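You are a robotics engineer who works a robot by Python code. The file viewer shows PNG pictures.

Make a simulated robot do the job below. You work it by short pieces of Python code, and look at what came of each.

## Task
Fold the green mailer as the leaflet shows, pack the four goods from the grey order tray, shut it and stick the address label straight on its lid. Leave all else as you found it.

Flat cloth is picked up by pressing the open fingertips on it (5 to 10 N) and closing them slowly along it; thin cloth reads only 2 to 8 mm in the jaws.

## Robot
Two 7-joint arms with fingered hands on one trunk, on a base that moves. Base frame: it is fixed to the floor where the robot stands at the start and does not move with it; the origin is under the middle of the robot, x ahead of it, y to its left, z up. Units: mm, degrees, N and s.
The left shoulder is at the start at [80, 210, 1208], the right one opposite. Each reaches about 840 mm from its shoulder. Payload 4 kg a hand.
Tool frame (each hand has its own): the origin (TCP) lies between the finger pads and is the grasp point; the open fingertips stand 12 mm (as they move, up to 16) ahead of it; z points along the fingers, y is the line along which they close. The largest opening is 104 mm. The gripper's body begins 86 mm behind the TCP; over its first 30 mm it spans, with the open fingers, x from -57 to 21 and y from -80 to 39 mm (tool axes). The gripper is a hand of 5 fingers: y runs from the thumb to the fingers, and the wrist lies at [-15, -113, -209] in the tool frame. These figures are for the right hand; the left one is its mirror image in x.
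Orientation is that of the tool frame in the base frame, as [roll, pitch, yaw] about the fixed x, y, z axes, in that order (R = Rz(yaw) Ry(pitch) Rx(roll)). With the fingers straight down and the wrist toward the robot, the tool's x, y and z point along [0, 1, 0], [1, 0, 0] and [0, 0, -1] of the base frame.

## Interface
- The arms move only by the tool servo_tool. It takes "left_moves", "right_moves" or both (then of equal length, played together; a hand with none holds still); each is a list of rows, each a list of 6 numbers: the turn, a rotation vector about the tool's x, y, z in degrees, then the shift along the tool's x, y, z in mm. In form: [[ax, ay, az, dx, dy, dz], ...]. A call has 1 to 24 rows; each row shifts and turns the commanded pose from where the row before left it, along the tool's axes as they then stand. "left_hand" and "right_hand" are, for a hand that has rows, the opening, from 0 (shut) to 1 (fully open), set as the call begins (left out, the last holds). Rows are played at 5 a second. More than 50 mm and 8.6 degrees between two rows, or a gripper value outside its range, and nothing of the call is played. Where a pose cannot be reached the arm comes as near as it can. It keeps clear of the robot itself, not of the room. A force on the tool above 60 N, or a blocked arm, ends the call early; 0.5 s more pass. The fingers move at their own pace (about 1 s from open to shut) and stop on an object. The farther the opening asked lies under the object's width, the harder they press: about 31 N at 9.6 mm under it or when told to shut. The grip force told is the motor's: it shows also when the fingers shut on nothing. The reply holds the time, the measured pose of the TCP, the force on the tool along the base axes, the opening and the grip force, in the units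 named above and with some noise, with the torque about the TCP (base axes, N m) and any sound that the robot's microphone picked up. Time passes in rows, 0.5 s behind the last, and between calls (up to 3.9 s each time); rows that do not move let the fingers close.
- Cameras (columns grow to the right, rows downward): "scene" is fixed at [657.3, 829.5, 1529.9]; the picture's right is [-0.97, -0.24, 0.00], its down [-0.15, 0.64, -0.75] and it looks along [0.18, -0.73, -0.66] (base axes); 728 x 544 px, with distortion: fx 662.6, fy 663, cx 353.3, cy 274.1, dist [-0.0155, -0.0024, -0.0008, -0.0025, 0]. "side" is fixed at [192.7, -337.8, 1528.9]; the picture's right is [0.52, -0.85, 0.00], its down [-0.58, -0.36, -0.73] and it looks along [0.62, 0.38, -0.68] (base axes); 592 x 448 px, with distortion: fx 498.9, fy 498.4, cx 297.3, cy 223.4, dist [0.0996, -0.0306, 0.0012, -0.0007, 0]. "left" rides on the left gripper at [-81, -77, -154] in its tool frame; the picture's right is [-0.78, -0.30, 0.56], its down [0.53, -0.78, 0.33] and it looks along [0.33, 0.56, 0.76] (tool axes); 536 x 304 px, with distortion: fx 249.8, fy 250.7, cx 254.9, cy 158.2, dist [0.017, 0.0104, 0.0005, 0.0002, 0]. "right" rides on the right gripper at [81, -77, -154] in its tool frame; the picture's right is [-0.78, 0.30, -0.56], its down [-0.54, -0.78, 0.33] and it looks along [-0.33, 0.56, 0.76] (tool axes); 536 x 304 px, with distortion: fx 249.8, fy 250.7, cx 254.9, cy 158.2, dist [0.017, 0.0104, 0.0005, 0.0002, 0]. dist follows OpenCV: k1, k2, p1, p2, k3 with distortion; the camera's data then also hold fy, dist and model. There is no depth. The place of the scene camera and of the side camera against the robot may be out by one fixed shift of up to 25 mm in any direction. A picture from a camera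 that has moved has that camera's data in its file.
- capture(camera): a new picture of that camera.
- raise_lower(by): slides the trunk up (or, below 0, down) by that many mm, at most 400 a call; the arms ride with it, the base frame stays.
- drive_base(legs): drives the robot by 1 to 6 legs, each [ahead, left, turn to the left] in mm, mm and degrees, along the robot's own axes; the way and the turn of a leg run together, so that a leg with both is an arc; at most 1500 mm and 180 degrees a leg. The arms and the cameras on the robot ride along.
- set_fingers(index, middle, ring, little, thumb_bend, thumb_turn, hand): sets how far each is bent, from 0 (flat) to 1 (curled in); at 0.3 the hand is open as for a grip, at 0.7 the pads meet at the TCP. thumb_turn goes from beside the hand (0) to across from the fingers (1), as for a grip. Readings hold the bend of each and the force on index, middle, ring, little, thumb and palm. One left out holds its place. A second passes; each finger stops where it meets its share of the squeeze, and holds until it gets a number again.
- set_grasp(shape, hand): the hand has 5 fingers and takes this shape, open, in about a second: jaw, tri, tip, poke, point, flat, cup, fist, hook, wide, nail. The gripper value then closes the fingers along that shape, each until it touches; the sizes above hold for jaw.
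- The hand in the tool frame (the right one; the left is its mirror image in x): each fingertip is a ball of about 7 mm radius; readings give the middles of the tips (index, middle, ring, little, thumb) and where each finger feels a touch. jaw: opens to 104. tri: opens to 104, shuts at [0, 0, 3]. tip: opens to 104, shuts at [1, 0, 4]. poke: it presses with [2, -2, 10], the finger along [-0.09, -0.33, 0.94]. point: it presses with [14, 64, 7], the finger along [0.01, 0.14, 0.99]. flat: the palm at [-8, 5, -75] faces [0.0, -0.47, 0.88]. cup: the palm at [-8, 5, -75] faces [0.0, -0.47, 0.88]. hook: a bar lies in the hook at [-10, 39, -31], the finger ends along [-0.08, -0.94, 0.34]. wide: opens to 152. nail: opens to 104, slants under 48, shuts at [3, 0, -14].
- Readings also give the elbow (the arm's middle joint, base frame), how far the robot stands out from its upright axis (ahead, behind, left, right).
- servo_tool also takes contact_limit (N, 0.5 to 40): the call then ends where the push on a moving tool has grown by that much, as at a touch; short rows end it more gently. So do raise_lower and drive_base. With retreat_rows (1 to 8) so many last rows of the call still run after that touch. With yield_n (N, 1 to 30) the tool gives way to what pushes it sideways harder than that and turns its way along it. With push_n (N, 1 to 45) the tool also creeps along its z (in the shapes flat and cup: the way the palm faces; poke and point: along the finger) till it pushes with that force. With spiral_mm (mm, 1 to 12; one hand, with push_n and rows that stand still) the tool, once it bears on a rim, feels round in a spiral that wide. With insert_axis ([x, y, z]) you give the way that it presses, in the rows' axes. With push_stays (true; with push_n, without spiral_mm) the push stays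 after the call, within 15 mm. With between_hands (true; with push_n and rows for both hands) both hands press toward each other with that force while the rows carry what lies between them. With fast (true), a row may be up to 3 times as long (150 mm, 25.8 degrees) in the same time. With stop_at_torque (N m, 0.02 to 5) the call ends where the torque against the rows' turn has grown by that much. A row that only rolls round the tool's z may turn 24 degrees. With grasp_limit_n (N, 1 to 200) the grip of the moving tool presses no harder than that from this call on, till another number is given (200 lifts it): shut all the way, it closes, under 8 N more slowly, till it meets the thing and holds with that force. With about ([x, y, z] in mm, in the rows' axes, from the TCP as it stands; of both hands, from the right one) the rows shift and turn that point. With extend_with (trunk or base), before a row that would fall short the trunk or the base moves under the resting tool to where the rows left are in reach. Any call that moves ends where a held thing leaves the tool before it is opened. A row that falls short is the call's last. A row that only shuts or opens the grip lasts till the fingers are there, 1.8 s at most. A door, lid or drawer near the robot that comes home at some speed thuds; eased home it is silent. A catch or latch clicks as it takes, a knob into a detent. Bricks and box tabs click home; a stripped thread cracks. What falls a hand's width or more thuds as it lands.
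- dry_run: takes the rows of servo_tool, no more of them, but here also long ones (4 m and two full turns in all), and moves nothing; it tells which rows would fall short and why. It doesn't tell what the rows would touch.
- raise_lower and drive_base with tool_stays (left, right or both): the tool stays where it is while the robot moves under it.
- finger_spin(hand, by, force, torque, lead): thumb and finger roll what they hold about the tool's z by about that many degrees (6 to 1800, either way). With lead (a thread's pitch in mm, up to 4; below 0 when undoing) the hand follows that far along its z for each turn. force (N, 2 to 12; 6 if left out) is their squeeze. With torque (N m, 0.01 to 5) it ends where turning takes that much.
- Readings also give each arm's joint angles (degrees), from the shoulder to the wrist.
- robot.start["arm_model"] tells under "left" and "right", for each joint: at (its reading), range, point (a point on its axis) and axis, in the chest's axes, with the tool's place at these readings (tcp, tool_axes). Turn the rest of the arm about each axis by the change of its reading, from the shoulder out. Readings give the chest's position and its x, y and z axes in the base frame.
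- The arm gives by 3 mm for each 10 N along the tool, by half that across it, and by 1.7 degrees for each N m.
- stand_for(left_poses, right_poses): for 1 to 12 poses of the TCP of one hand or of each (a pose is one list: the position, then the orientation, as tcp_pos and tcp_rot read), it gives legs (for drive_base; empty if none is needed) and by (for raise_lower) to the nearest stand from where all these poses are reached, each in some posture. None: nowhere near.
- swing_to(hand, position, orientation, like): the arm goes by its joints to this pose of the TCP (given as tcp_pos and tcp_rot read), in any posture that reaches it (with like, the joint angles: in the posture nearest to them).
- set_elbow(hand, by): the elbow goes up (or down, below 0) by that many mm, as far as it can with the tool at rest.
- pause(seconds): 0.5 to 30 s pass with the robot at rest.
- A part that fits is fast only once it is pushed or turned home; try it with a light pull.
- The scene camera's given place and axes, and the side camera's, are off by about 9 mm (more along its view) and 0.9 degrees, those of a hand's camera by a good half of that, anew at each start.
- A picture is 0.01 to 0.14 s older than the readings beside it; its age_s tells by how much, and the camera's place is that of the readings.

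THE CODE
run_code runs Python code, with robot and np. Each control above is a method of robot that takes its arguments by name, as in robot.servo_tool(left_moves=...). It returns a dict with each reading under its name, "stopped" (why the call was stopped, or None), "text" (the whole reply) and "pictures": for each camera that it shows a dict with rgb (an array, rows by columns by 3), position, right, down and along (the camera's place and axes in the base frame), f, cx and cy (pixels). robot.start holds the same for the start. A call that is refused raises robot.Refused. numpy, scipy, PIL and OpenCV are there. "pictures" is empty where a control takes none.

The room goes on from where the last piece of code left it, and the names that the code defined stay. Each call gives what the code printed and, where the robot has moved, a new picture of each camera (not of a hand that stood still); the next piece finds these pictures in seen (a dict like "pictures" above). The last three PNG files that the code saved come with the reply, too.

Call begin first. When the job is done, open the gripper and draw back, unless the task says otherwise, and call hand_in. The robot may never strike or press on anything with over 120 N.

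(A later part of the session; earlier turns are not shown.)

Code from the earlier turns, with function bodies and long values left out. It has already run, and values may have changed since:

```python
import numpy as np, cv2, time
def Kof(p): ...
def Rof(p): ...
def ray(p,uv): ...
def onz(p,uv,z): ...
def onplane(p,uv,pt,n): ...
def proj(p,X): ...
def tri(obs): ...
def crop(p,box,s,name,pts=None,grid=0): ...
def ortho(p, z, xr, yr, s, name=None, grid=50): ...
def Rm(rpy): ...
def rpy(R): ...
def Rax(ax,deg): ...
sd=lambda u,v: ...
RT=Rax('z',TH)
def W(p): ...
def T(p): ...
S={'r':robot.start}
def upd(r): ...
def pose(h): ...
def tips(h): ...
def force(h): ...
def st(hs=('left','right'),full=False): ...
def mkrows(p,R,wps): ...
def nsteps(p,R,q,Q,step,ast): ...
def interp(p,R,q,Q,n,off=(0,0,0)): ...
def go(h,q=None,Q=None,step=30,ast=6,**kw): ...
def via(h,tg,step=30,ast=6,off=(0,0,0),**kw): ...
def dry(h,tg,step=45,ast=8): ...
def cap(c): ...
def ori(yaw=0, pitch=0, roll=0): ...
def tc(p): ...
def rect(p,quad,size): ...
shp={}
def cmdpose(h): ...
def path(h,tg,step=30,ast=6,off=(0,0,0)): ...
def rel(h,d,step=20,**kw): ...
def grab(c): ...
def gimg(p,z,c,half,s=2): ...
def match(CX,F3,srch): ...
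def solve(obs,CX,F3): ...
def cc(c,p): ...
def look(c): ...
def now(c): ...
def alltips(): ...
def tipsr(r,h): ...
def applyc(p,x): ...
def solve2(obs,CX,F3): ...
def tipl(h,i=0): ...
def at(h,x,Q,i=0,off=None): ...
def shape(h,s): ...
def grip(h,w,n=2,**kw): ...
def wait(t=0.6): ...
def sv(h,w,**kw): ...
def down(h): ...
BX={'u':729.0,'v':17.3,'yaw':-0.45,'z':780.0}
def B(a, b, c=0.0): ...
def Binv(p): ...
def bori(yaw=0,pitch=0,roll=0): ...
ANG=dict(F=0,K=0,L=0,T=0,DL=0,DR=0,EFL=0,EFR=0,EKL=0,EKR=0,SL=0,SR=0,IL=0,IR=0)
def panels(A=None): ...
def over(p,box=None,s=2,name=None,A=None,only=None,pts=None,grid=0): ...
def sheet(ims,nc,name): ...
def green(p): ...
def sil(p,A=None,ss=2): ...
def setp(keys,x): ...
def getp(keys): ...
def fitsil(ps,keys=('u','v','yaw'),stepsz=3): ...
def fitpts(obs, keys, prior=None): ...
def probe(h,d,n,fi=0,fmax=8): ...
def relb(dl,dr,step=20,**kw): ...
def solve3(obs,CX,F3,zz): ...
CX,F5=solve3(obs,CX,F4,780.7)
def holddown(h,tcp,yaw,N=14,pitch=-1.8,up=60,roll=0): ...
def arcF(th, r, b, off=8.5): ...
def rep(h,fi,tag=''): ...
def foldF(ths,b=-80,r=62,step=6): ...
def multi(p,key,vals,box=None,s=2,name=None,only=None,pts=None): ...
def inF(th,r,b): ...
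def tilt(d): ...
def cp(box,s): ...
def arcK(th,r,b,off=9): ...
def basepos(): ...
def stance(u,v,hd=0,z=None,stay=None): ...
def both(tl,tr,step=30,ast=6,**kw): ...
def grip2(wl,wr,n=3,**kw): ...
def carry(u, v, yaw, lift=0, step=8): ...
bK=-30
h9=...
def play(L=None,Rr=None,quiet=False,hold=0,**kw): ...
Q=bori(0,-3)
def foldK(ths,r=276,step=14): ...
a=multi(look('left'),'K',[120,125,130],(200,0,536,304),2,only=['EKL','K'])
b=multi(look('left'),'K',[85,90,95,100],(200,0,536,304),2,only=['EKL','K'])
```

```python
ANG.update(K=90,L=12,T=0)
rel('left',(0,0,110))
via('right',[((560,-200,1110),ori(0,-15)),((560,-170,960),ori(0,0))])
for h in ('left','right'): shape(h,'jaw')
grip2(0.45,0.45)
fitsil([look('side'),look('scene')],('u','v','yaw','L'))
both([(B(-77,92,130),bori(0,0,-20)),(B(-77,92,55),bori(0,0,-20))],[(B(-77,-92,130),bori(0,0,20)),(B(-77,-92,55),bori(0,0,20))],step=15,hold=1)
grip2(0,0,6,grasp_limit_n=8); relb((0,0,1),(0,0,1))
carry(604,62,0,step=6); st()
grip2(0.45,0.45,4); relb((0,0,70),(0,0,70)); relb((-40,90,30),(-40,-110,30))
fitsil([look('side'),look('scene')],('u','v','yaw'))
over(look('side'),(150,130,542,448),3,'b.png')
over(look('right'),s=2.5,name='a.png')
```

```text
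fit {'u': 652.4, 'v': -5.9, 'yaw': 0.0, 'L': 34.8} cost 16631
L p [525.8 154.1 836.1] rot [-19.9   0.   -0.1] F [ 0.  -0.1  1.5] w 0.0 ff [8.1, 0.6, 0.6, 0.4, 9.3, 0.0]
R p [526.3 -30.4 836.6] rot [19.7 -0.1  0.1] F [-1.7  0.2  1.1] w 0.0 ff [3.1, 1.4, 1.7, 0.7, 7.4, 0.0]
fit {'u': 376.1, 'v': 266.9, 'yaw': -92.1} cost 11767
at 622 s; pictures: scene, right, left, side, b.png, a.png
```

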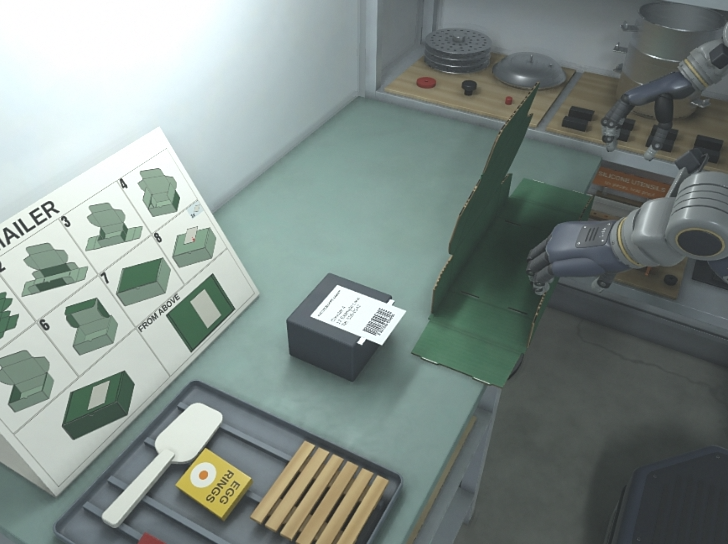

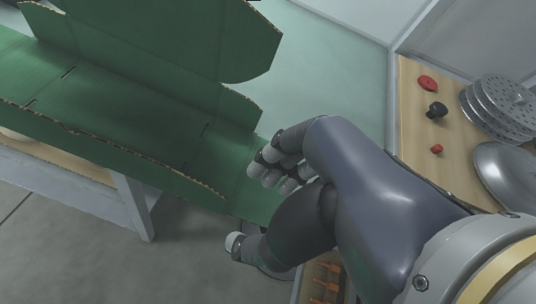

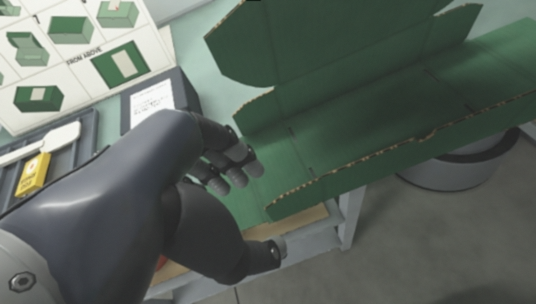

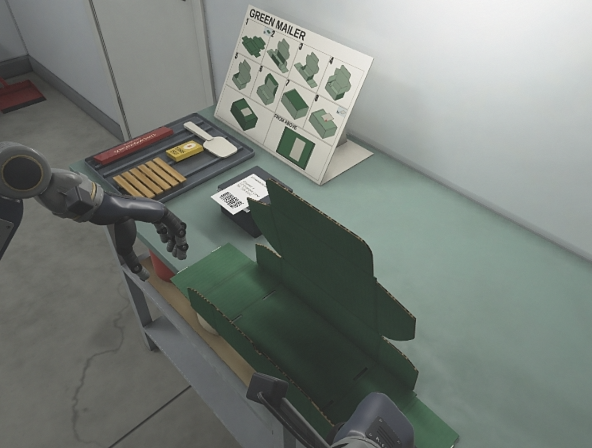

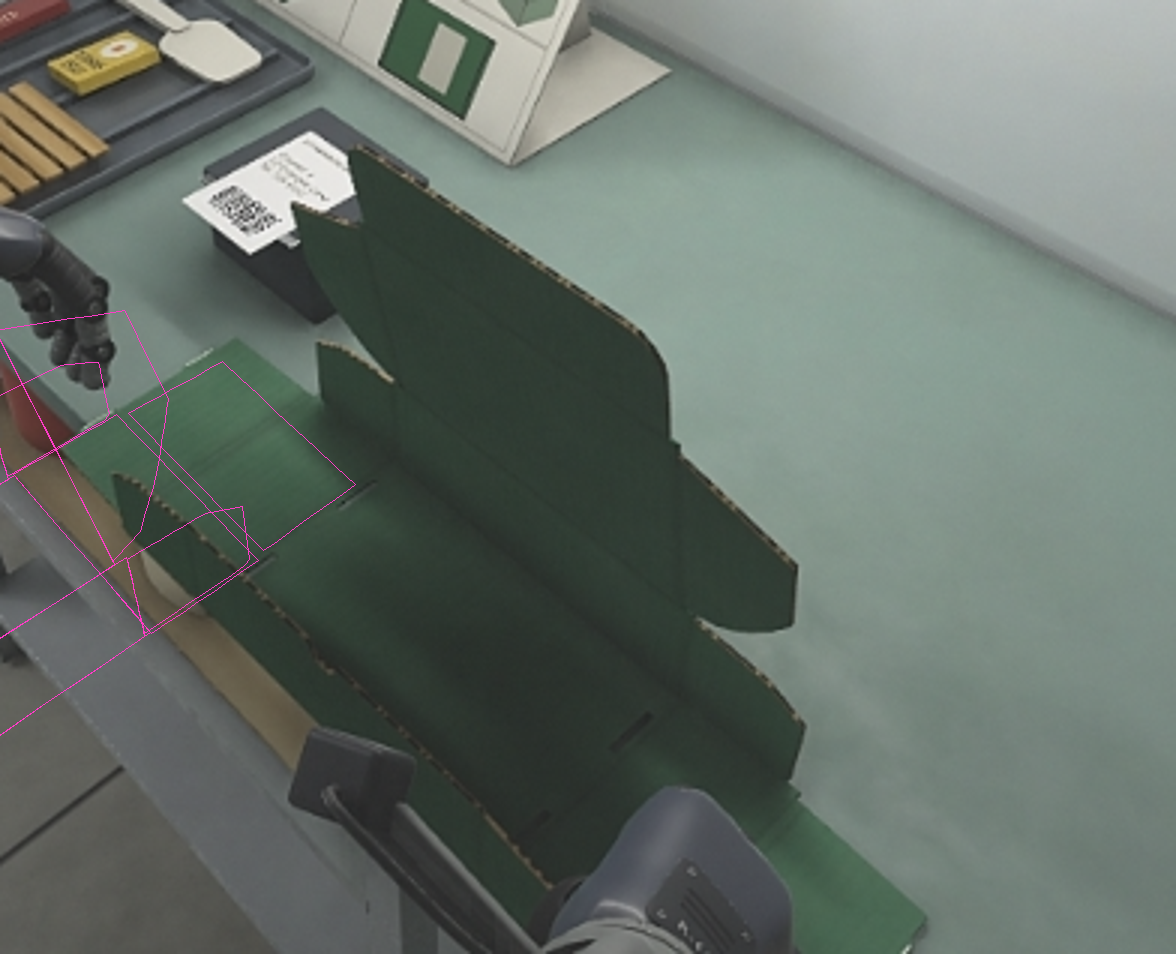

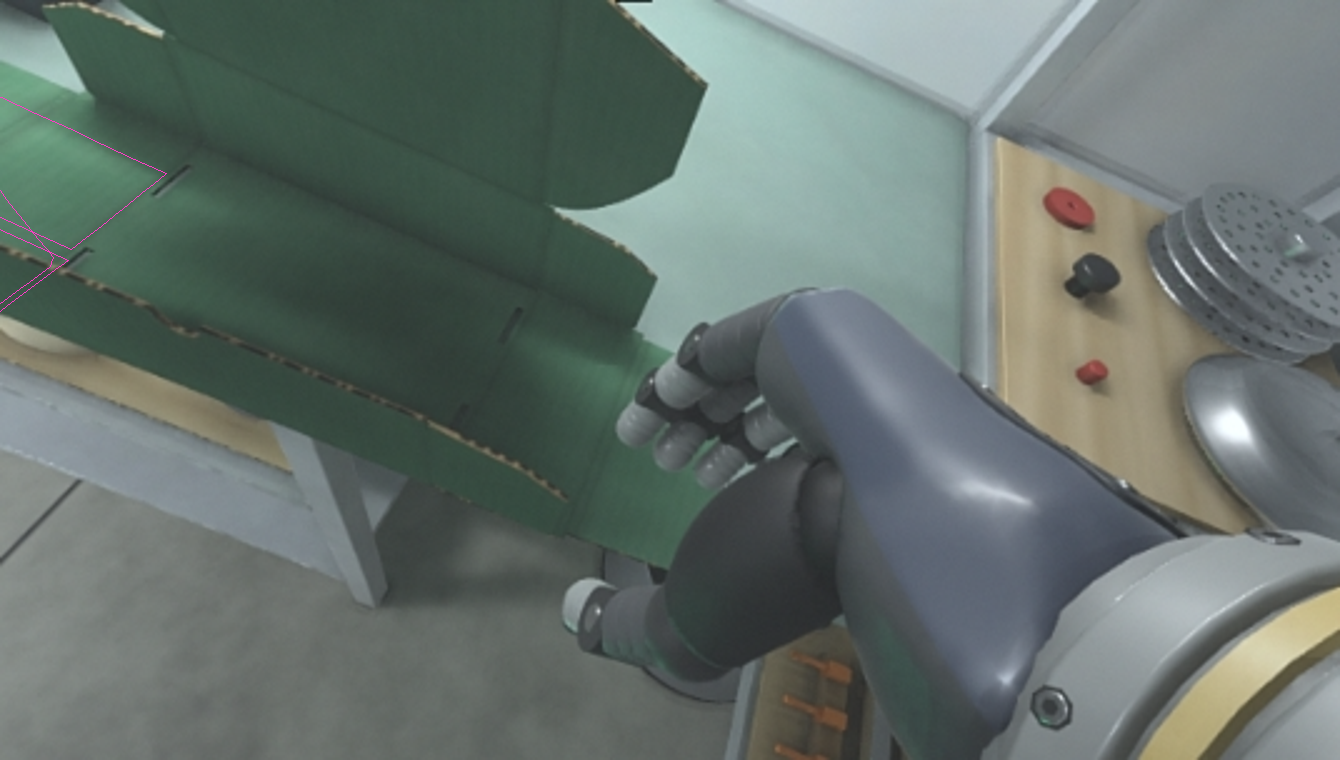

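```python
h10=r'''
from scipy.optimize import least_squares
from scipy.ndimage import map_coordinates
FREE={'base':[],'F':[1],'K':[],'L':[],'T':[0,1,2,3,4,5,6],'DL':[1,2,3,4],'DR':[1,2,3,4],'EFL':[2,3,4],'EFR':[2,3,4],'EKL':[2,3,4],'EKR':[2,3,4],'SL':[0,2],'SR':[0,2],'IL':[0,1,2],'IR':[0,1,2]}
def hidden(o,X,Pn,own):
    hid=np.zeros(len(X),bool); d=X-o
    for k,P in Pn.items():
        n=np.cross(P[1]-P[0],P[-1]-P[0]); n/=np.linalg.norm(n)
        den=d@n; t=((P[0]-o)@n)/np.where(abs(den)<1e-9,1e-9,den); H=o+d*t[:,None]
        sg=np.array([np.cross(P[(i+1)%len(P)]-P[i],H-P[i])@n for i in range(len(P))])
        ins=(sg>0).all(0)|(sg<0).all(0)
        hid|=ins&(t>0)&((1-t)*np.linalg.norm(d,axis=1)>4)&(own!=k)
    return hid
def fit(ps,keys=('u','v','yaw'),radii=(7,4,2.5),edges=None,sig=None):
    edges=edges or FREE; x0=getp(keys); x=x0.copy()
    Pn=panels(); idx=[]
    for k,es in edges.items():
        for e in es:
            L=np.linalg.norm(Pn[k][(e+1)%len(Pn[k])]-Pn[k][e]); n=max(1,int(L/7))
            idx+=[(k,e,(j+.5)/n) for j in range(n)]
    own=np.array([i[0] for i in idx])
    def pts(dt=0):
        Pn=panels(); return np.array([Pn[k][e]+(Pn[k][(e+1)%len(Pn[k])]-Pn[k][e])*(t+dt) for k,e,t in idx]),Pn
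    IM=[(np.log(cv2.GaussianBlur(p['rgb'].astype(np.float32),(0,0),0.8).sum(2)+15),green(p)) for p in ps]
    for rad in radii:
        setp(keys,x); X,Pn=pts(); X2,_=pts(0.02); O=[]
        for p,(lg,g) in zip(ps,IM):
            cz=(X-p['position'])@Rof(p).T; ok=(cz[:,2]>30)&(np.hypot(cz[:,0],cz[:,1])<1.5*cz[:,2])&~hidden(np.array(p['position']),X,Pn,own)
            uv=proj(p,X); tg=proj(p,X2)-uv; tg/=np.linalg.norm(tg,axis=1)[:,None]+1e-9; nr=np.c_[-tg[:,1],tg[:,0]]
            H,Wd=lg.shape; ok&=(uv[:,0]>8)&(uv[:,0]<Wd-8)&(uv[:,1]>8)&(uv[:,1]<H-8)
            s=np.arange(-rad-2,rad+2.01,.25); q=uv[:,None,:]+nr[:,None,:]*s[None,:,None]
            a=map_coordinates(lg,[q[...,1],q[...,0]],order=1); b=map_coordinates(g,[q[...,1],q[...,0]],order=1)
            gr=abs(a[:,16:]-a[:,:-16])*0.3+abs(b[:,16:]-b[:,:-16])*2+abs(a[:,12:-4]-a[:,4:-12])*0.5; ss=s[8:-8]
            gm=np.maximum(b[:,16:],b[:,:-16]); gr=gr*(gm>0.19)*np.exp(-0.25*(ss/rad)**2)
            j=gr.argmax(1); w=np.clip(gr.max(1)/0.3,0,1); ok&=(gr.max(1)>0.12)&(j>0)&(j<len(ss)-1)
            O.append((p,ok,uv+nr*ss[j][:,None],nr,w))
        def res(x):
            setp(keys,x); X,_=pts()
            return np.concatenate([(((proj(p,X)-t)*nr).sum(1)*w)[ok] for p,ok,t,nr,w in O]+[(x-x0)*0.1])
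        s_=least_squares(res,x,loss='cauchy',f_scale=1.0,diff_step=1e-4,max_nfev=15); x=s_.x
    r=res(x); print('fit',{k:round(float(v),1) for k,v in zip(keys,x)},'n',[int(o[1].sum()) for o in O],'med',round(float(np.median(abs(r))),2))
def show(name='a.png',cams=('scene','side'),**kw):
    bx={'scene':(380,40,680,400),'side':(150,130,500,448)}; sc={'scene':2.6,'side':2.6}
    ims=[over(look(c),bx.get(c),sc.get(c,1.6),**kw) for c in cams]; sheet(ims,2,name)
'''
open('h10.py','w').write(h10); exec(h10)
BX.update(u=606,v=62,yaw=0); ANG.update(L=12,F=91,K=90,T=0)
ps=[look(c) for c in ('side','scene','left','right')]
t0=time.time(); fit(ps,('u','v','yaw','F','K','L','T'),radii=(9,6,4,2.5)); print(time.time()-t0)
show(cams=('scene','side')); show('b.png',cams=('left','right'))
```

```text
fit {'u': 601.6, 'v': 65.1, 'yaw': 0.2, 'F': 88.7, 'K': 91.9, 'L': 6.6, 'T': 0.0} n [112, 112, 125, 100] med 0.48
1.908801555633545
at 622 s; pictures: a.png, b.png
```

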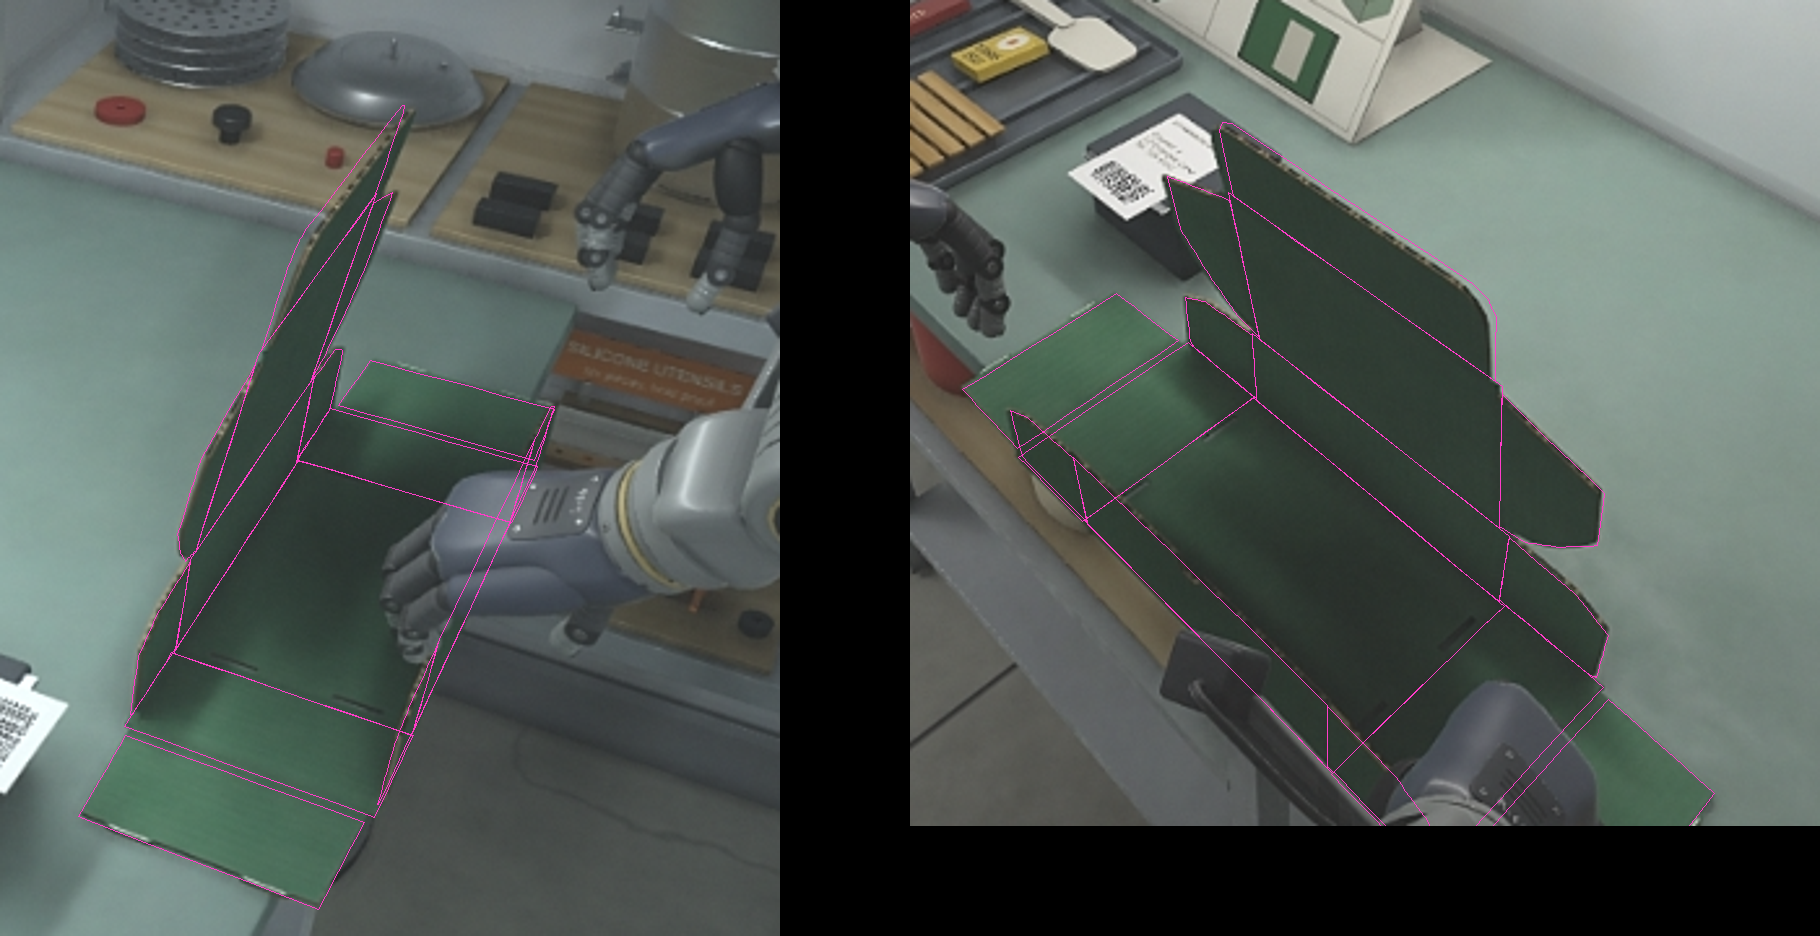

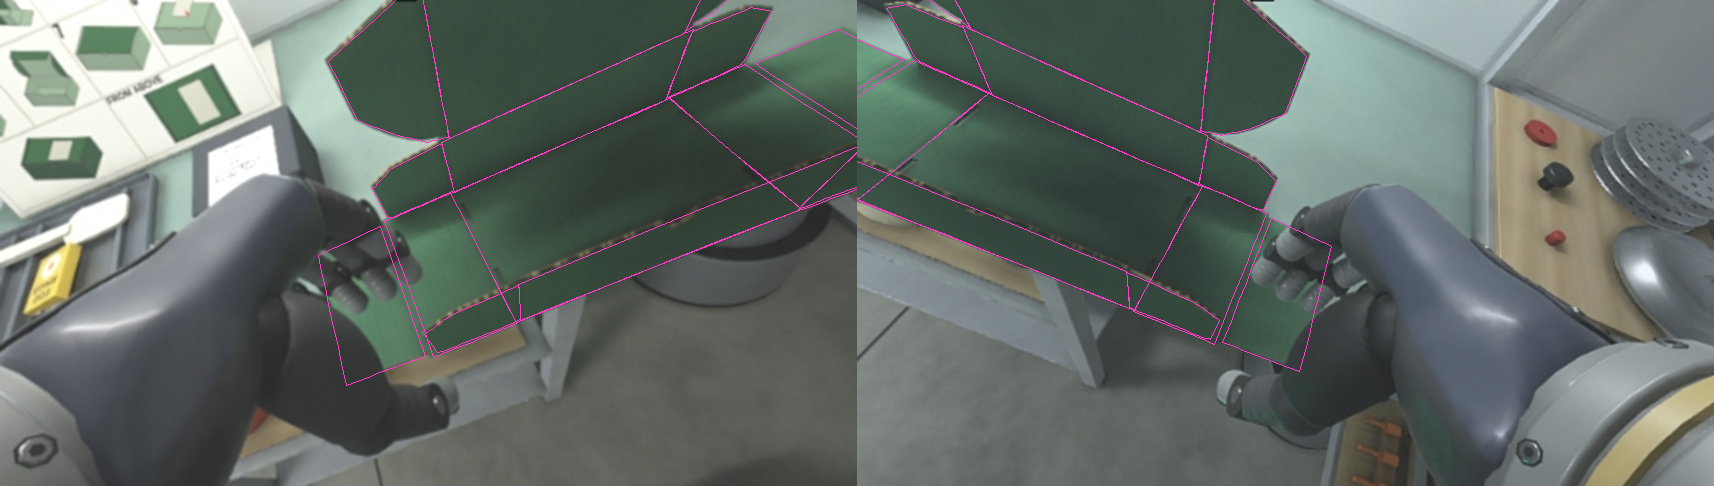

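```python
src=open('h10.py').read().replace("s_=least_squares(res,x,loss='cauchy',f_scale=1.0,diff_step=1e-4,max_nfev=15); x=s_.x","s_=least_squares(lambda y:res(y-1000),x+1000,loss='cauchy',f_scale=1.0,diff_step=2e-5,max_nfev=15,xtol=1e-7); x=s_.x-1000")
open('h10.py','w').write(src); exec(src)
f=cp((240,60),2.4)
def toolpt(key,uv,x):
    p,r=shp[key]; p=applyc(p,CX['scene']); P_=T(r['left_tcp_pos']);R=RT.T@Rm(r['left_tcp_rot'])
    return (onplane(p,f(*uv),P_+R[:,0]*x,R[:,0])-P_)@R
for nm,key,uv,x in [('l MCP',('jaw',0.0),(130,160),48),('l PIP',('jaw',0.0),(130,235),53),('l DIP',('jaw',0.0),(148,272),51),('l tip',('jaw',0.0),(163,293),42),
 ('t base',('jaw',0.0),(282,140),0),('t MCP',('jaw',0.0),(282,198),0),('t IP',('jaw',0.0),(250,250),8),('t tip',('jaw',0.0),(237,275),0),
 ('nail t MCP',('nail',0.4),(304,200),0),('nail t IP',('nail',0.4),(322,266),8),('nail t tip',('nail',0.4),(278,258),0),
 ('curl l PIP',('nail',0.4),(140,230),50),('curl l DIP',('nail',0.4),(188,230),46),('curl l tip',('nail',0.4),(220,190),35),
 ('poke t MCP',('poke',None),(318,190),-5),('poke t IP',('poke',None),(260,226),3),('poke t tip',('poke',None),(233,183),-10),
 ('poke i DIP',('poke',None),(215,247),6),('poke i tip',('poke',None),(225,275),-2),
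 ('back1',('jaw',0.0),(125,105),10),('back2',('jaw',0.0),(185,60),15),('back3',('jaw',0.0),(250,32),15),('heel',('jaw',0.0),(290,137),30)]:
    print(nm,toolpt(key,uv,x))
```

```text
l MCP [ 48.   15.4 -78.6]
l PIP [ 53.   14.9 -44.4]
l DIP [ 51.    8.  -26.2]
l tip [ 42.    6.6 -10.4]
t base [  0.  -33.1 -77.8]
t MCP [ -0.  -32.9 -49. ]
t IP [  8.  -20.3 -22.6]
t tip [-0.  -8.4 -1.1]
nail t MCP [ -0.  -44.2 -51. ]
nail t IP [  8.  -57.7 -24.9]
nail t tip [ -0.  -30.7 -16.9]
curl l PIP [ 50.   11.4 -46.3]
curl l DIP [ 46.  -11.1 -50.5]
curl l tip [ 35.  -21.4 -67.4]
poke t MCP [ -5.  -48.5 -54.6]
poke t IP [  3.  -22.9 -33.3]
poke t tip [-10.   -1.6 -43.5]
poke i DIP [  6.   -0.2 -17.4]
poke i tip [-2.  -0.4  2.4]
back1 [ 10.   42.  -81.5]
back2 [  15.     5.8 -112.8]
back3 [  15.   -26.4 -132.1]
heel [ 30.  -53.1 -97.9]
at 622 s; pictures: none, as the robot has not moved
```

```python
h11=r'''
TIPS={'point':[[13.8,63.9,1.2],[-8.6,-7.9,-51.7],[-25,-11.4,-57.4],[-36.9,-11.1,-60.4],[18.6,33.4,-27.6]],
 'poke':[[2.5,0,3],[-9.2,-3.4,-46.8],[-24.5,-7.3,-55.1],[-37,-8.4,-60.9],[6.3,-3,-41.3]],
 'thumb':[[5,-12,-49],[-9.6,-4.2,-47.4],[-25.3,-7.2,-56.2],[-35.7,-7.9,-61.5],[1.6,-28.9,-15.4]]}
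def jawtips(w,n=4):
    y=7+52*w; t=[[6,y,4],[-11,y,4],[-27.5,y+1,0],[-43,y+2,-12-7*w*w],[0,-y-1,2.5]]
    cur=[None,[-9.2,-3.4,-46.8],[-24.5,-7.3,-55.1],[-37,-8.4,-60.9]]
    for i in range(n,4): t[i]=cur[i]
    return t
def chain(o,tip,Ls,k,sgn):
    o=np.array(o,float); tip=np.array(tip,float); d=tip-o; D=np.linalg.norm(d)
    qs=np.radians(np.linspace(0,110,111)); ends=Ls[0]+Ls[1]*np.exp(1j*qs)+Ls[2]*np.exp(1j*qs*(1+k)); j=np.argmin(abs(abs(ends)-D))
    z=np.array([0,Ls[0],Ls[0]+Ls[1]*np.exp(1j*qs[j]),ends[j]])/ends[j]*D
    e1=d/D; e2=np.cross([1,0,0],e1)*sgn; e2/=np.linalg.norm(e2)
    return [o+e1*c.real+e2*c.imag for c in z]
def spheres(tp):
    out=[]
    M=[(7,30,-78),(-11,32,-77),(-29,26,-78),(-47,16,-79)]; Ls=[(42,24,20),(45,26,20),(41,24,20),(34,19,17)]
    for i,nm in enumerate(('index','middle','ring','little')):
        J=chain(M[i],tp[i],Ls[i],0.7,1)
        for a,b,r in ((0,1,10),(1,2,9),(2,3,8)):
            for t in (0,.33,.66): out.append((nm,J[a]+(J[b]-J[a])*t,r))
        out.append((nm+'T',J[3],7.3))
    J=chain((0,-33,-90),tp[4],(40,29,26),1.3,-1)
    for a,b,r in ((0,1,15),(1,2,10),(2,3,9)):
        for t in (0,.33,.66): out.append(('thumb',J[a]+(J[b]-J[a])*t,r))
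    out.append(('thumbT',J[3],7.5))
    for x in (-42,-18,6):
        for t in np.linspace(0,1,4): out.append(('palm',np.array([x,20-60*t-(8 if x<-30 else 0)*(1-t),-84-30*t]),16))
    for t in np.linspace(0,1,5): out.append(('wrist',np.array([-15,-52,-130])*(1-t)+np.array([-15,-113,-209])*t,38+16*t))
    out.append(('cam',np.array([85,-84,-164.]),27)); out.append(('cam',np.array([45,-88,-172.]),14))
    return out
def polydist(X,P):
    n=np.cross(P[1]-P[0],P[-1]-P[0]); n/=np.linalg.norm(n); h=(X-P[0])@n; H=X-h[:,None]*n
    sg=np.array([np.cross(P[(i+1)%len(P)]-P[i],H-P[i])@n for i in range(len(P))]); ins=(sg>0).all(0)|(sg<0).all(0)
    de=[]
    for i in range(len(P)):
        a=P[i];e=P[(i+1)%len(P)]-a; t=np.clip((X-a)@e/(e@e),0,1); de.append(np.linalg.norm(X-a-t[:,None]*e,axis=1))
    return np.where(ins,abs(h),np.min(de,0))-1.2
OBST={'printer':([716,308,778],[850,425,885]),'label':([680,328,876],[800,408,890]),'shelf':([0,-900,0],[1200,-360,2000]),'table':([553,-360,740],[1150,900,778])}
def world(h,p,R,tp):
    sp=spheres(tp); X=np.array([s[1] for s in sp])
    if h=='left': X=X*[-1,1,1]
    return [s[0] for s in sp],p+X@R.T,np.array([s[2] for s in sp])
def clear(h,pq,tp,A=None,lim=6,skip=(),other=None):
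    nm,X,r=world(h,pq[0],pq[1],tp); res={}
    D={k:polydist(X,P)-r for k,P in panels(A).items()}
    for k,(lo,hi) in OBST.items(): D[k]=np.linalg.norm(np.maximum(np.maximum(np.array(lo)-X,X-np.array(hi)),0),axis=1)-r
    if other is not None:
        _,X2,r2=other; D['other']=(np.linalg.norm(X[:,None]-X2[None],axis=2)-r2[None]).min(1)-r-8
    for k,d in D.items():
        for i in np.where(d<lim)[0]:
            if nm[i] in skip: continue
            key=nm[i]+'-'+k; res[key]=min(res.get(key,99),round(float(d[i])))
    return res
def curtips(h):
    t=np.array(S['r'][h+'_fingertips'],float); return t*[-1,1,1] if h=='left' else t
def curworld(h): return world(h,*pose(h),curtips(h))
def mir(h,o): return np.array(o,float)*([-1,1,1] if h=='left' else [1,1,1])
def arcE(w,t,psi,r=60,z=42,off=9):
    # w: -1 front, +1 back; t: +1 left, -1 right; ball middle on the ear's outer face
    c,s=np.cos(np.radians(psi)),np.sin(np.radians(psi))
    return B(w*(77-r*s+off*c),t*(114+r*c+off*s),z)
'''
open('h11.py','w').write(h11); exec(h11)
ANG.update(F=91,K=91,L=8,T=2)
hq=(B(0,55,12),bori(-70,-1.5,8)); print('hold',clear('left',hq,jawtips(1,2)))
oth=world('left',*hq,jawtips(1,2))
for nm,w,Q,z in (('front',-1,bori(75,-15,0),48),('back',1,bori(0,0,32),42),('back2',1,bori(20,-5,32),42)):
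    print(nm)
    for psi in (-10,0,30,60,90,115,135):
        A={'EFR':max(psi,0)} if w<0 else {'EFR':85,'EKR':max(psi,0)}
        print(psi,clear('right',at('right',arcE(w,-1,psi,z=z),Q,off=TIPS['point'][0]),TIPS['point'],A,other=oth))
```

```text
hold {'index-base': 6, 'indexT-base': 0, 'middleT-base': 3, 'thumbT-base': -1, 'thumbT-SL': 2, 'indexT-table': 3, 'middleT-table': 6, 'thumbT-table': 2}
front
-10 {'wrist-shelf': -26}
0 {'index-EFR': 1, 'indexT-EFR': 1, 'wrist-shelf': -28}
30 {'index-EFR': 3, 'indexT-EFR': 1, 'wrist-shelf': -25}
60 {'index-EFR': 4, 'indexT-EFR': 1, 'wrist-shelf': -6}
90 {'index-EFR': 4, 'indexT-EFR': 0}
115 {'index-EFR': 3, 'indexT-EFR': 0}
135 {'index-EFR': 2, 'indexT-EFR': 0}
back
-10 {'index-EKR': 1, 'thumbT-EKR': 5}
0 {'index-EKR': -7, 'indexT-EKR': 1}
30 {'index-EKR': 0, 'indexT-EKR': 1}
60 {'index-EKR': 2, 'indexT-EKR': 1}
90 {'index-EKR': 4, 'indexT-EKR': 1}
115 {'index-EFR': 6, 'middle-EFR': 5, 'thumb-EFR': -4, 'thumbT-EFR': 5, 'index-EKR': 4, 'indexT-EKR': 0}
135 {'middle-EFR': -8, 'middleT-EFR': 1, 'ring-EFR': 3, 'thumb-EFR': 6, 'index-EKR': 4, 'indexT-EKR': 0}
back2
-10 {'index-EKR': 5, 'thumbT-EKR': 5}
0 {'index-EKR': -4, 'indexT-EKR': 1, 'wrist-shelf': 4}
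30 {'index-EKR': 1, 'indexT-EKR': 1}
60 {'index-EKR': 3, 'indexT-EKR': 1}
90 {'index-EKR': 4, 'indexT-EKR': 1}
115 {'thumb-EFR': -2, 'thumbT-EFR': -1, 'index-EKR': 4, 'indexT-EKR': 0}
135 {'middle-EFR': -2, 'thumb-EFR': -3, 'index-EKR': 4, 'indexT-EKR': 0}
at 622 s; pictures: none, as the robot has not moved
```

```python
import itertools
def search(h,targets,tp,fi,yaws,pitches,rolls,other=None,skip=('indexT',),top=4,soft={}):
    out=[]
    for y,pt,ro in itertools.product(yaws,pitches,rolls):
        Q=bori(y,pt,ro); worst=99;wk=None
        for x,A in targets:
            c=clear(h,at(h,x,Q,off=mir(h,tp[fi])),tp,A,lim=25,skip=skip,other=other)
            for k,v in c.items():
                v=v+soft.get(k,0)
                if v<worst: worst,wk=v,k
            if out and len(out)>=top and worst<out[top-1][0]: break
        out.append((worst,y,pt,ro,wk)); out.sort(key=lambda a:-a[0])
    for o in out[:top]: print(o)
t0=time.time()
psis=(0,135,115,60,90,30)
print('front'); search('right',[(arcE(-1,-1,p,r=60,z=48),{'EFR':p}) for p in psis],TIPS['point'],0,(30,45,60),(-15,-5),(-10,0,15),oth,soft={'index-EFR':10})
print('back'); search('right',[(arcE(1,-1,p,r=65,z=46),{'EFR':85,'EKR':p}) for p in psis],TIPS['point'],0,(10,25,40),(-15,0,10),(15,30,40),oth,soft={'index-EKR':10})
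print(time.time()-t0)
```

```text
front
(4, 60, -5, 0, 'thumbT-EFR')
(2, 45, -5, 15, 'wrist-shelf')
(0, 60, -15, -10, 'thumbT-EFR')
(-1, 60, -5, -10, 'thumbT-EFR')
back
(7, 25, 10, 30, 'index-EFR')
(6, 25, 10, 15, 'index-EFR')
(6, 40, 0, 15, 'index-EFR')
(6, 40, 10, 15, 'index-EFR')
2.857722759246826
at 622 s; pictures: none, as the robot has not moved
```

```python
h12=r'''
def guard(h,fi,lim=6):
    ff=list(S['r'][h+'_finger forces'])
    if max(ff)>lim: raise RuntimeError('force '+str(ff))
def holdin(h,a,b,yaw,N=20,w=1.0,roll=3):
    shape(h,'tri')
    if w<1: grip(h,w,2)
    Q=bori(yaw,-1.5,roll*(1 if h=='left' else -1))
    via(h,[(B(a-25,b,150),Q),(B(a-15,b,70),Q),(B(a,b,35),Q)],step=20)
    holddown(h,(a,b),yaw,N=N,pitch=-1.5,up=0,roll=roll*(1 if h=='left' else -1))
def foldE(h,w,t,psis,Q,r=60,z=48,step=7):
    for ps_ in psis:
        via(h,[at(h,arcE(w,t,ps_,r,z),Q)],step=step,hold=1); rep(h,0,ps_); guard(h,0)
'''
open('h12.py','w').write(h12); exec(h12)
holdin('left',0,55,-70)
shape('right','point'); Q=bori(56,-5,3)
via('right',[at('right',arcE(-1,-1,-15,60,130),Q),at('right',arcE(-1,-1,-15,60,48),Q)],step=20,hold=1); st(full=True)
foldE('right',-1,-1,[0,15,30,45,60,75,90,105,115,125],Q)
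ANG['EFR']=125; show('a.png',cams=('left','right'),pts=tips('right'))
```

```text
hold [0.1, 10.1, 0.1, 0.0, 10.3, 0.1] [-5.9  0.9 19.9]
L p [603.9 118.  792.3] rot [  3.6  -1.7 -69.5] F [-3.9  1.2 21.5] w 95.9 ff [0.0, 8.3, 0.1, 0.0, 12.8, 0.0]
   j [3.9, 36.3, -13.4, 54.5, 42.5, -70.7, -70.0] elbow [268.3 267.5 975.5] 
   tips [[616.5, 59.0, 790.0], [633.5, 65.1, 791.5], [620.6, 133.9, 848.3], [630.2, 138.8, 856.0], [583.5, 174.2, 789.3]]
R p [ 476.5 -168.2  819.5] rot [ 3.1 -5.3 56.3] F [-0.8 -1.5  0. ] w 96.1 ff [0.0, 0.0, 0.0, 0.0, 0.0, 0.1]
   j [-12.6, 17.9, 43.6, 87.7, 30.4, -99.0, -79.3] elbow [ 179.  -135.8  940.2] 
   tips [[498.3, -109.2, 826.5], [481.4, -186.1, 875.6], [491.1, -197.3, 879.2], [501.1, -204.1, 883.3], [478.1, -135.5, 850.6]]
0 tip [ -85.7 -174.4   46.7] F [-0.   0.4 -0.1] [0.2, 0.0, 0.0, 0.1, 0.0, 0.0] | other [-4.2  0.5 20.1]
15 tip [ -71.  -174.3   48.1] F [-0.8 -0.4 -0.5] [0.9, 0.1, 0.1, 0.0, 0.0, 0.0] | other [-3.2  1.5 20.9]
30 tip [ -56.7 -172.9   47.9] F [-4.3 -2.6  1.3] [4.4, 0.1, 0.0, 0.0, 0.0, 0.0] | other [-0.2  0.7 20.5]
45 tip [ -40.4 -165.9   48.4] F [-4.8 -5.2  1.6] [7.0, 0.0, 0.0, 0.0, 0.0, 0.0] | other [ 1.5  2.8 20.4]
Traceback (most recent call last):
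  File "code63", line 20, in <module>
    foldE('right',-1,-1,[0,15,30,45,60,75,90,105,115,125],Q)
    ~~~~~^^^^^^^^^^^^^^^^^^^^^^^^^^^^^^^^^^^^^^^^^^^^^^^^^^^
RuntimeError: force [7.0, 0.0, 0.0, 0.0, 0.0, 0.0]
at 642 s; pictures: scene, right, left, side
```

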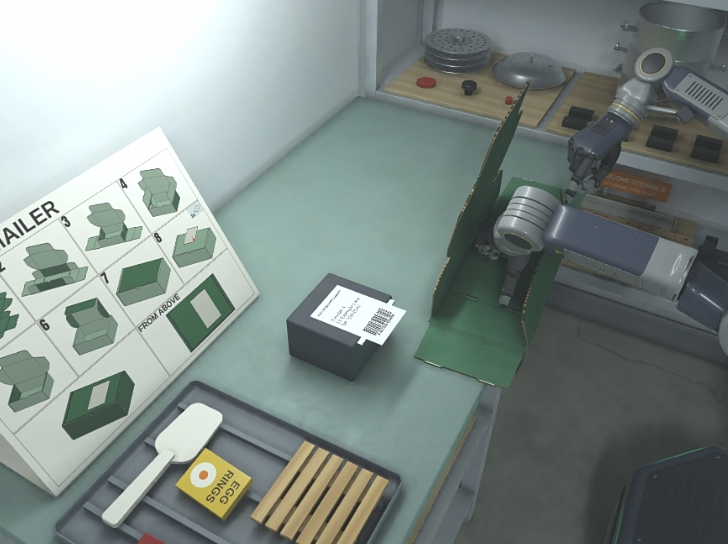

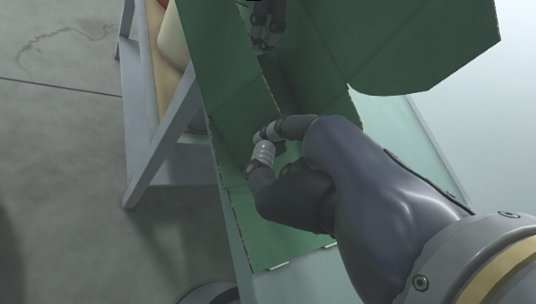

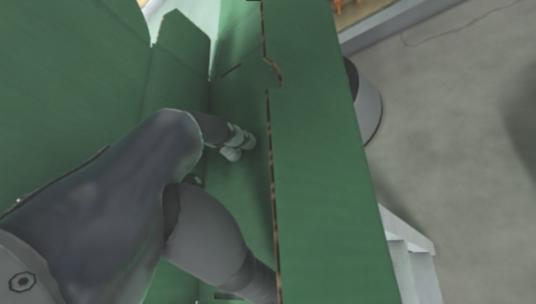

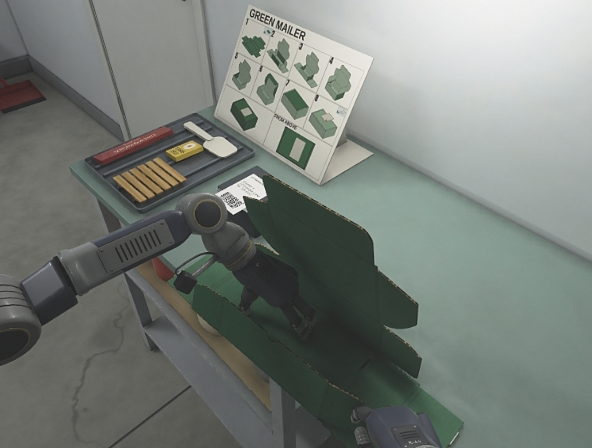

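```python
a=crop(look('right'),(170,60,370,290),3.5,None); b=crop(look('side'),(290,330,470,448),4,None); c=crop(look('scene'),(500,140,620,260),6,None)
sheet([a,b,c],3,'a.png')
foldE('right',-1,-1,[20,0,-15],Q)
ANG['EFR']=5; ps=[look(c) for c in ('side','scene','left','right')]
fit(ps,('u','v','yaw','F','EFR'),radii=(9,6,4,2.5)); show('b.png',cams=('left','right'))
```

```text
20 tip [ -63.3 -168.5   48.2] F [ 0.4 -0.4  0. ] [0.0, 0.0, 0.0, 0.1, 0.0, 0.0] | other [ 0.   1.9 20. ]
0 tip [ -86.6 -175.3   46.5] F [-0.7  0.1  0.7] [0.1, 0.1, 0.0, 0.0, 0.0, 0.0] | other [ 1.   1.6 19.5]
-15 tip [ -99.9 -168.5   47.8] F [0.4 0.5 0.2] [0.1, 0.0, 0.0, 0.0, 0.0, 0.0] | other [ 2.3  1.6 20.3]
fit {'u': 602.9, 'v': 66.0, 'yaw': 1.9, 'F': 99.9, 'EFR': 1.2} n [55, 91, 11, 35] med 0.71
at 653 s; pictures: scene, right, side, b.png
```

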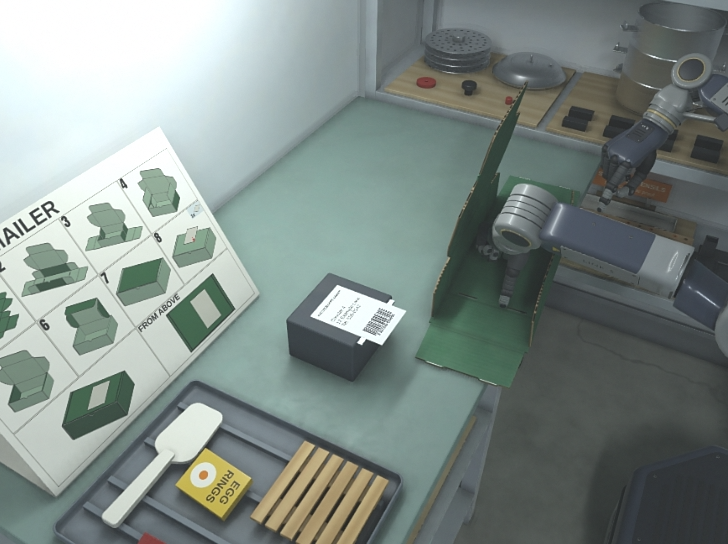

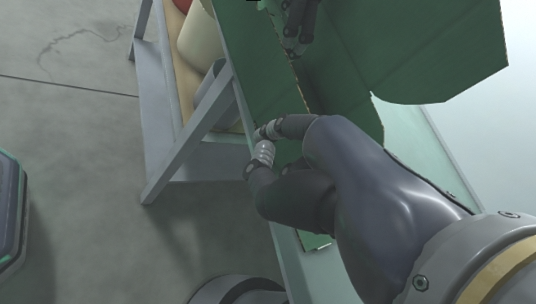

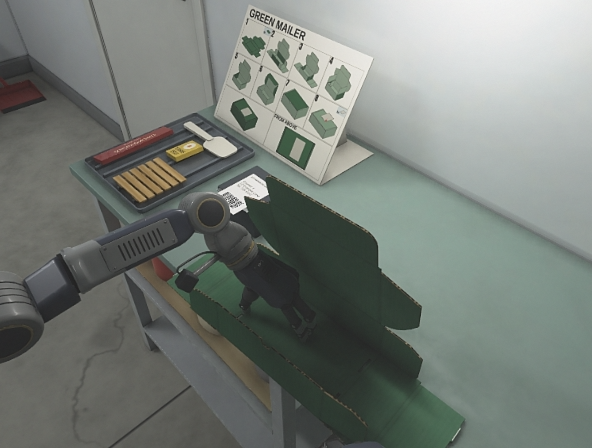

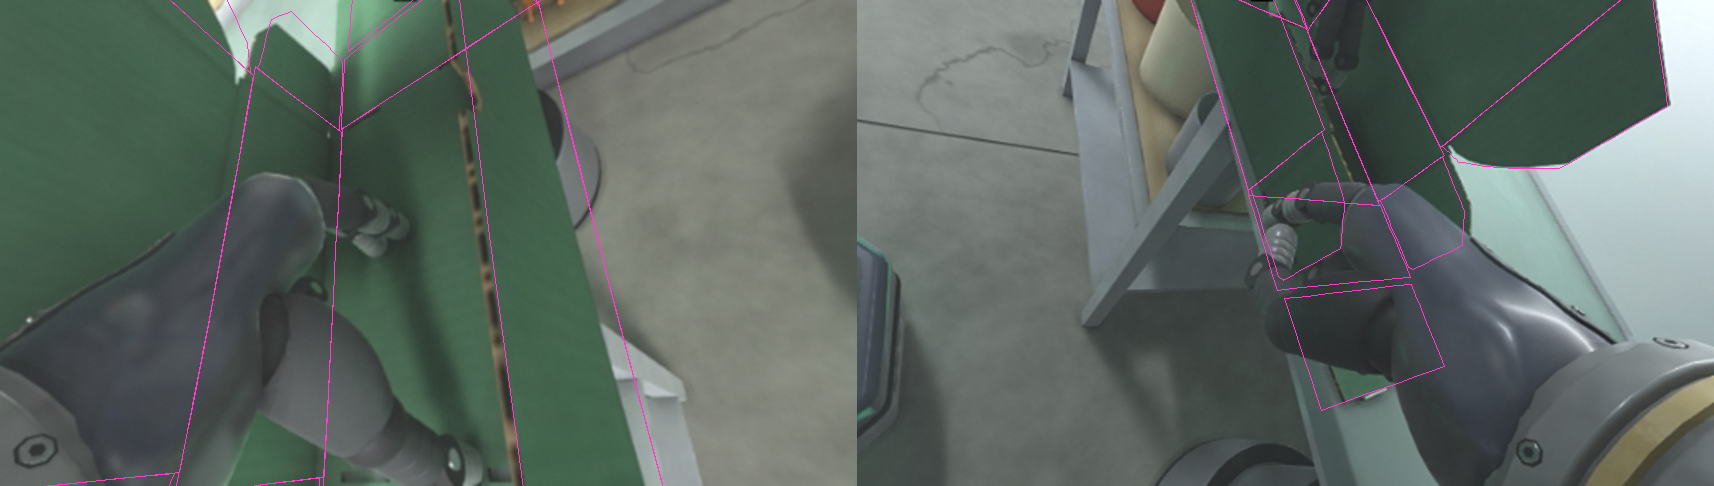

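```python
ps=[look(c) for c in ('side','scene','left','right')]
BX['yaw']=3; ANG.update(F=101,EFR=0)
fit(ps,('u','v','yaw','F','K','L'),radii=(9,6,4,2.5))
rel('right',(0,0,90)); shape('right','jaw'); grip('right',0.5,3)
Q=bori(0,-5,12)
for x in (B(-42,-85,110),B(-42,-85,60),inF(76,62,-85)): print(clear('right',at('right',x,Q,1),curtips('right'),other=curworld('left')))
via('right',[at('right',B(-42,-85,125),Q,1),at('right',B(-42,-85,60),Q,1)],step=20,hold=1); rep('right',1)
via('right',[at('right',inF(100,62,-85),Q,1),at('right',inF(76,62,-85),Q,1)],step=6,hold=3); rep('right',1)
via('right',[at('right',B(-52,-85,60),Q,1)],step=6,hold=3)
a=multi(look('left'),'F',[85,90,95,100],(200,0,536,304),2.5,'a.png')
```

```text
fit {'u': 610.6, 'v': 66.7, 'yaw': 4.0, 'F': 96.0, 'K': 90.7, 'L': 10.3} n [70, 99, 47, 52] med 0.49
{}
{}
{'index-F': 4, 'middle-F': -4, 'middleT-F': 5, 'ring-F': 0, 'ringT-F': 4, 'littleT-F': 5, 'ring-EFR': 3, 'littleT-EFR': 4}
 tip [-41.7 -85.1  59.9] F [ 0.3 -0.  -0.5] [0.1, 0.0, 0.0, 0.1, 0.0, 0.1] | other [ 1.6  2.3 19. ]
 tip [-82.7 -85.1  62.7] F [ 1.3 -0.7  0.3] [0.0, 0.5, 0.1, 0.0, 0.1, 0.1] | other [ 0.8  1.7 19.5]
at 670 s; pictures: scene, right, side, a.png
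```

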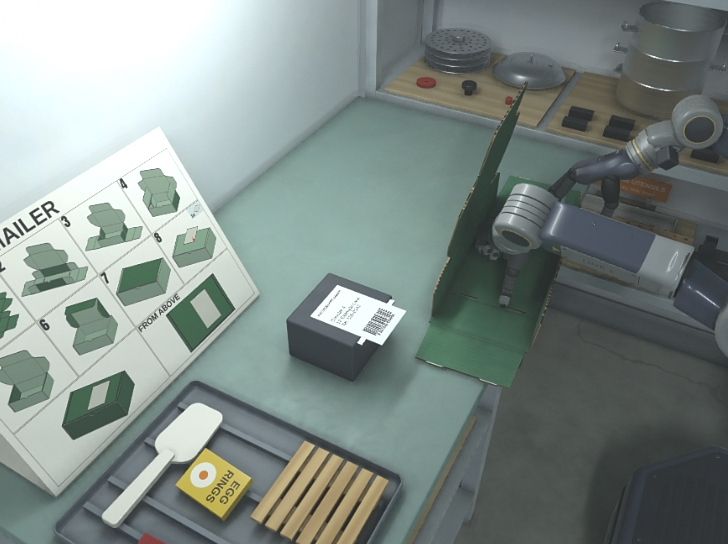

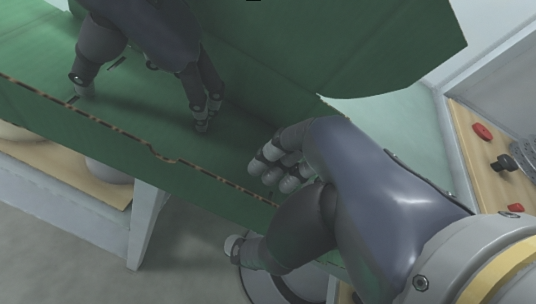

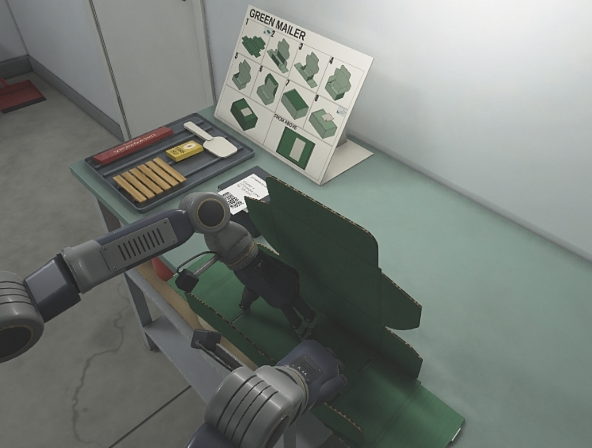

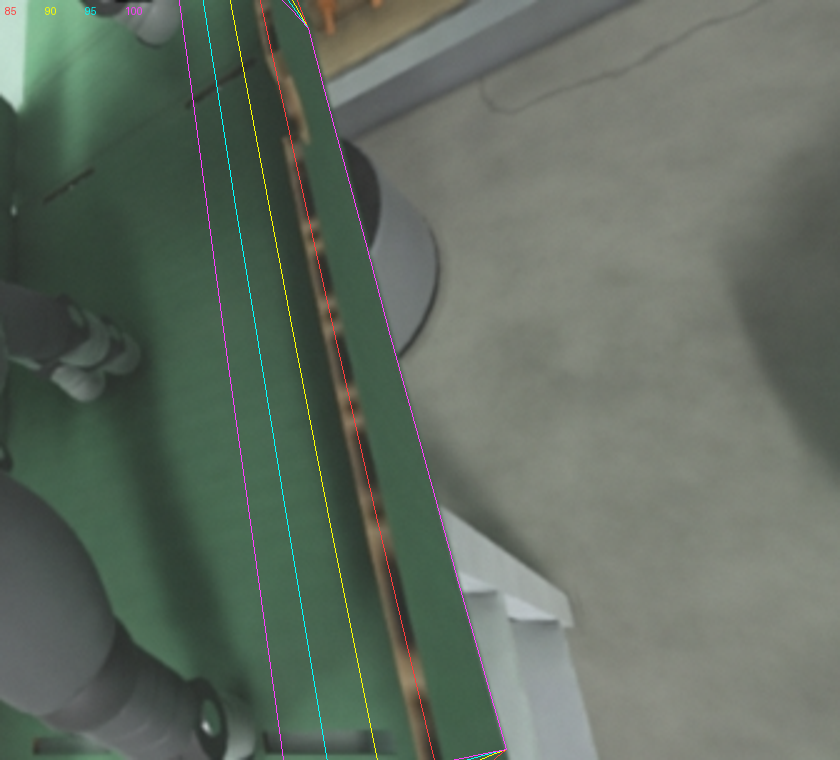

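```python
Q=bori(0,-5,12)
via('right',[at('right',arcF(85,61,-85),Q,4),at('right',arcF(110,61,-85),Q,4)],step=6,hold=3); rep('right',4)
via('right',[at('right',arcF(75,61,-85),Q,4)],step=6,hold=3); wait(1)
a=multi(look('left'),'F',[85,90,95,100],(200,0,536,304),2.5,'a.png')
```

```text
tip [-67.3 -84.7  59.1] F [-2.5  0.9  0.4] [0.0, 0.1, 0.0, 0.0, 2.4, 0.0] | other [ 1.3  2.3 19.4]
at 679 s; pictures: scene, right, side, a.png
```

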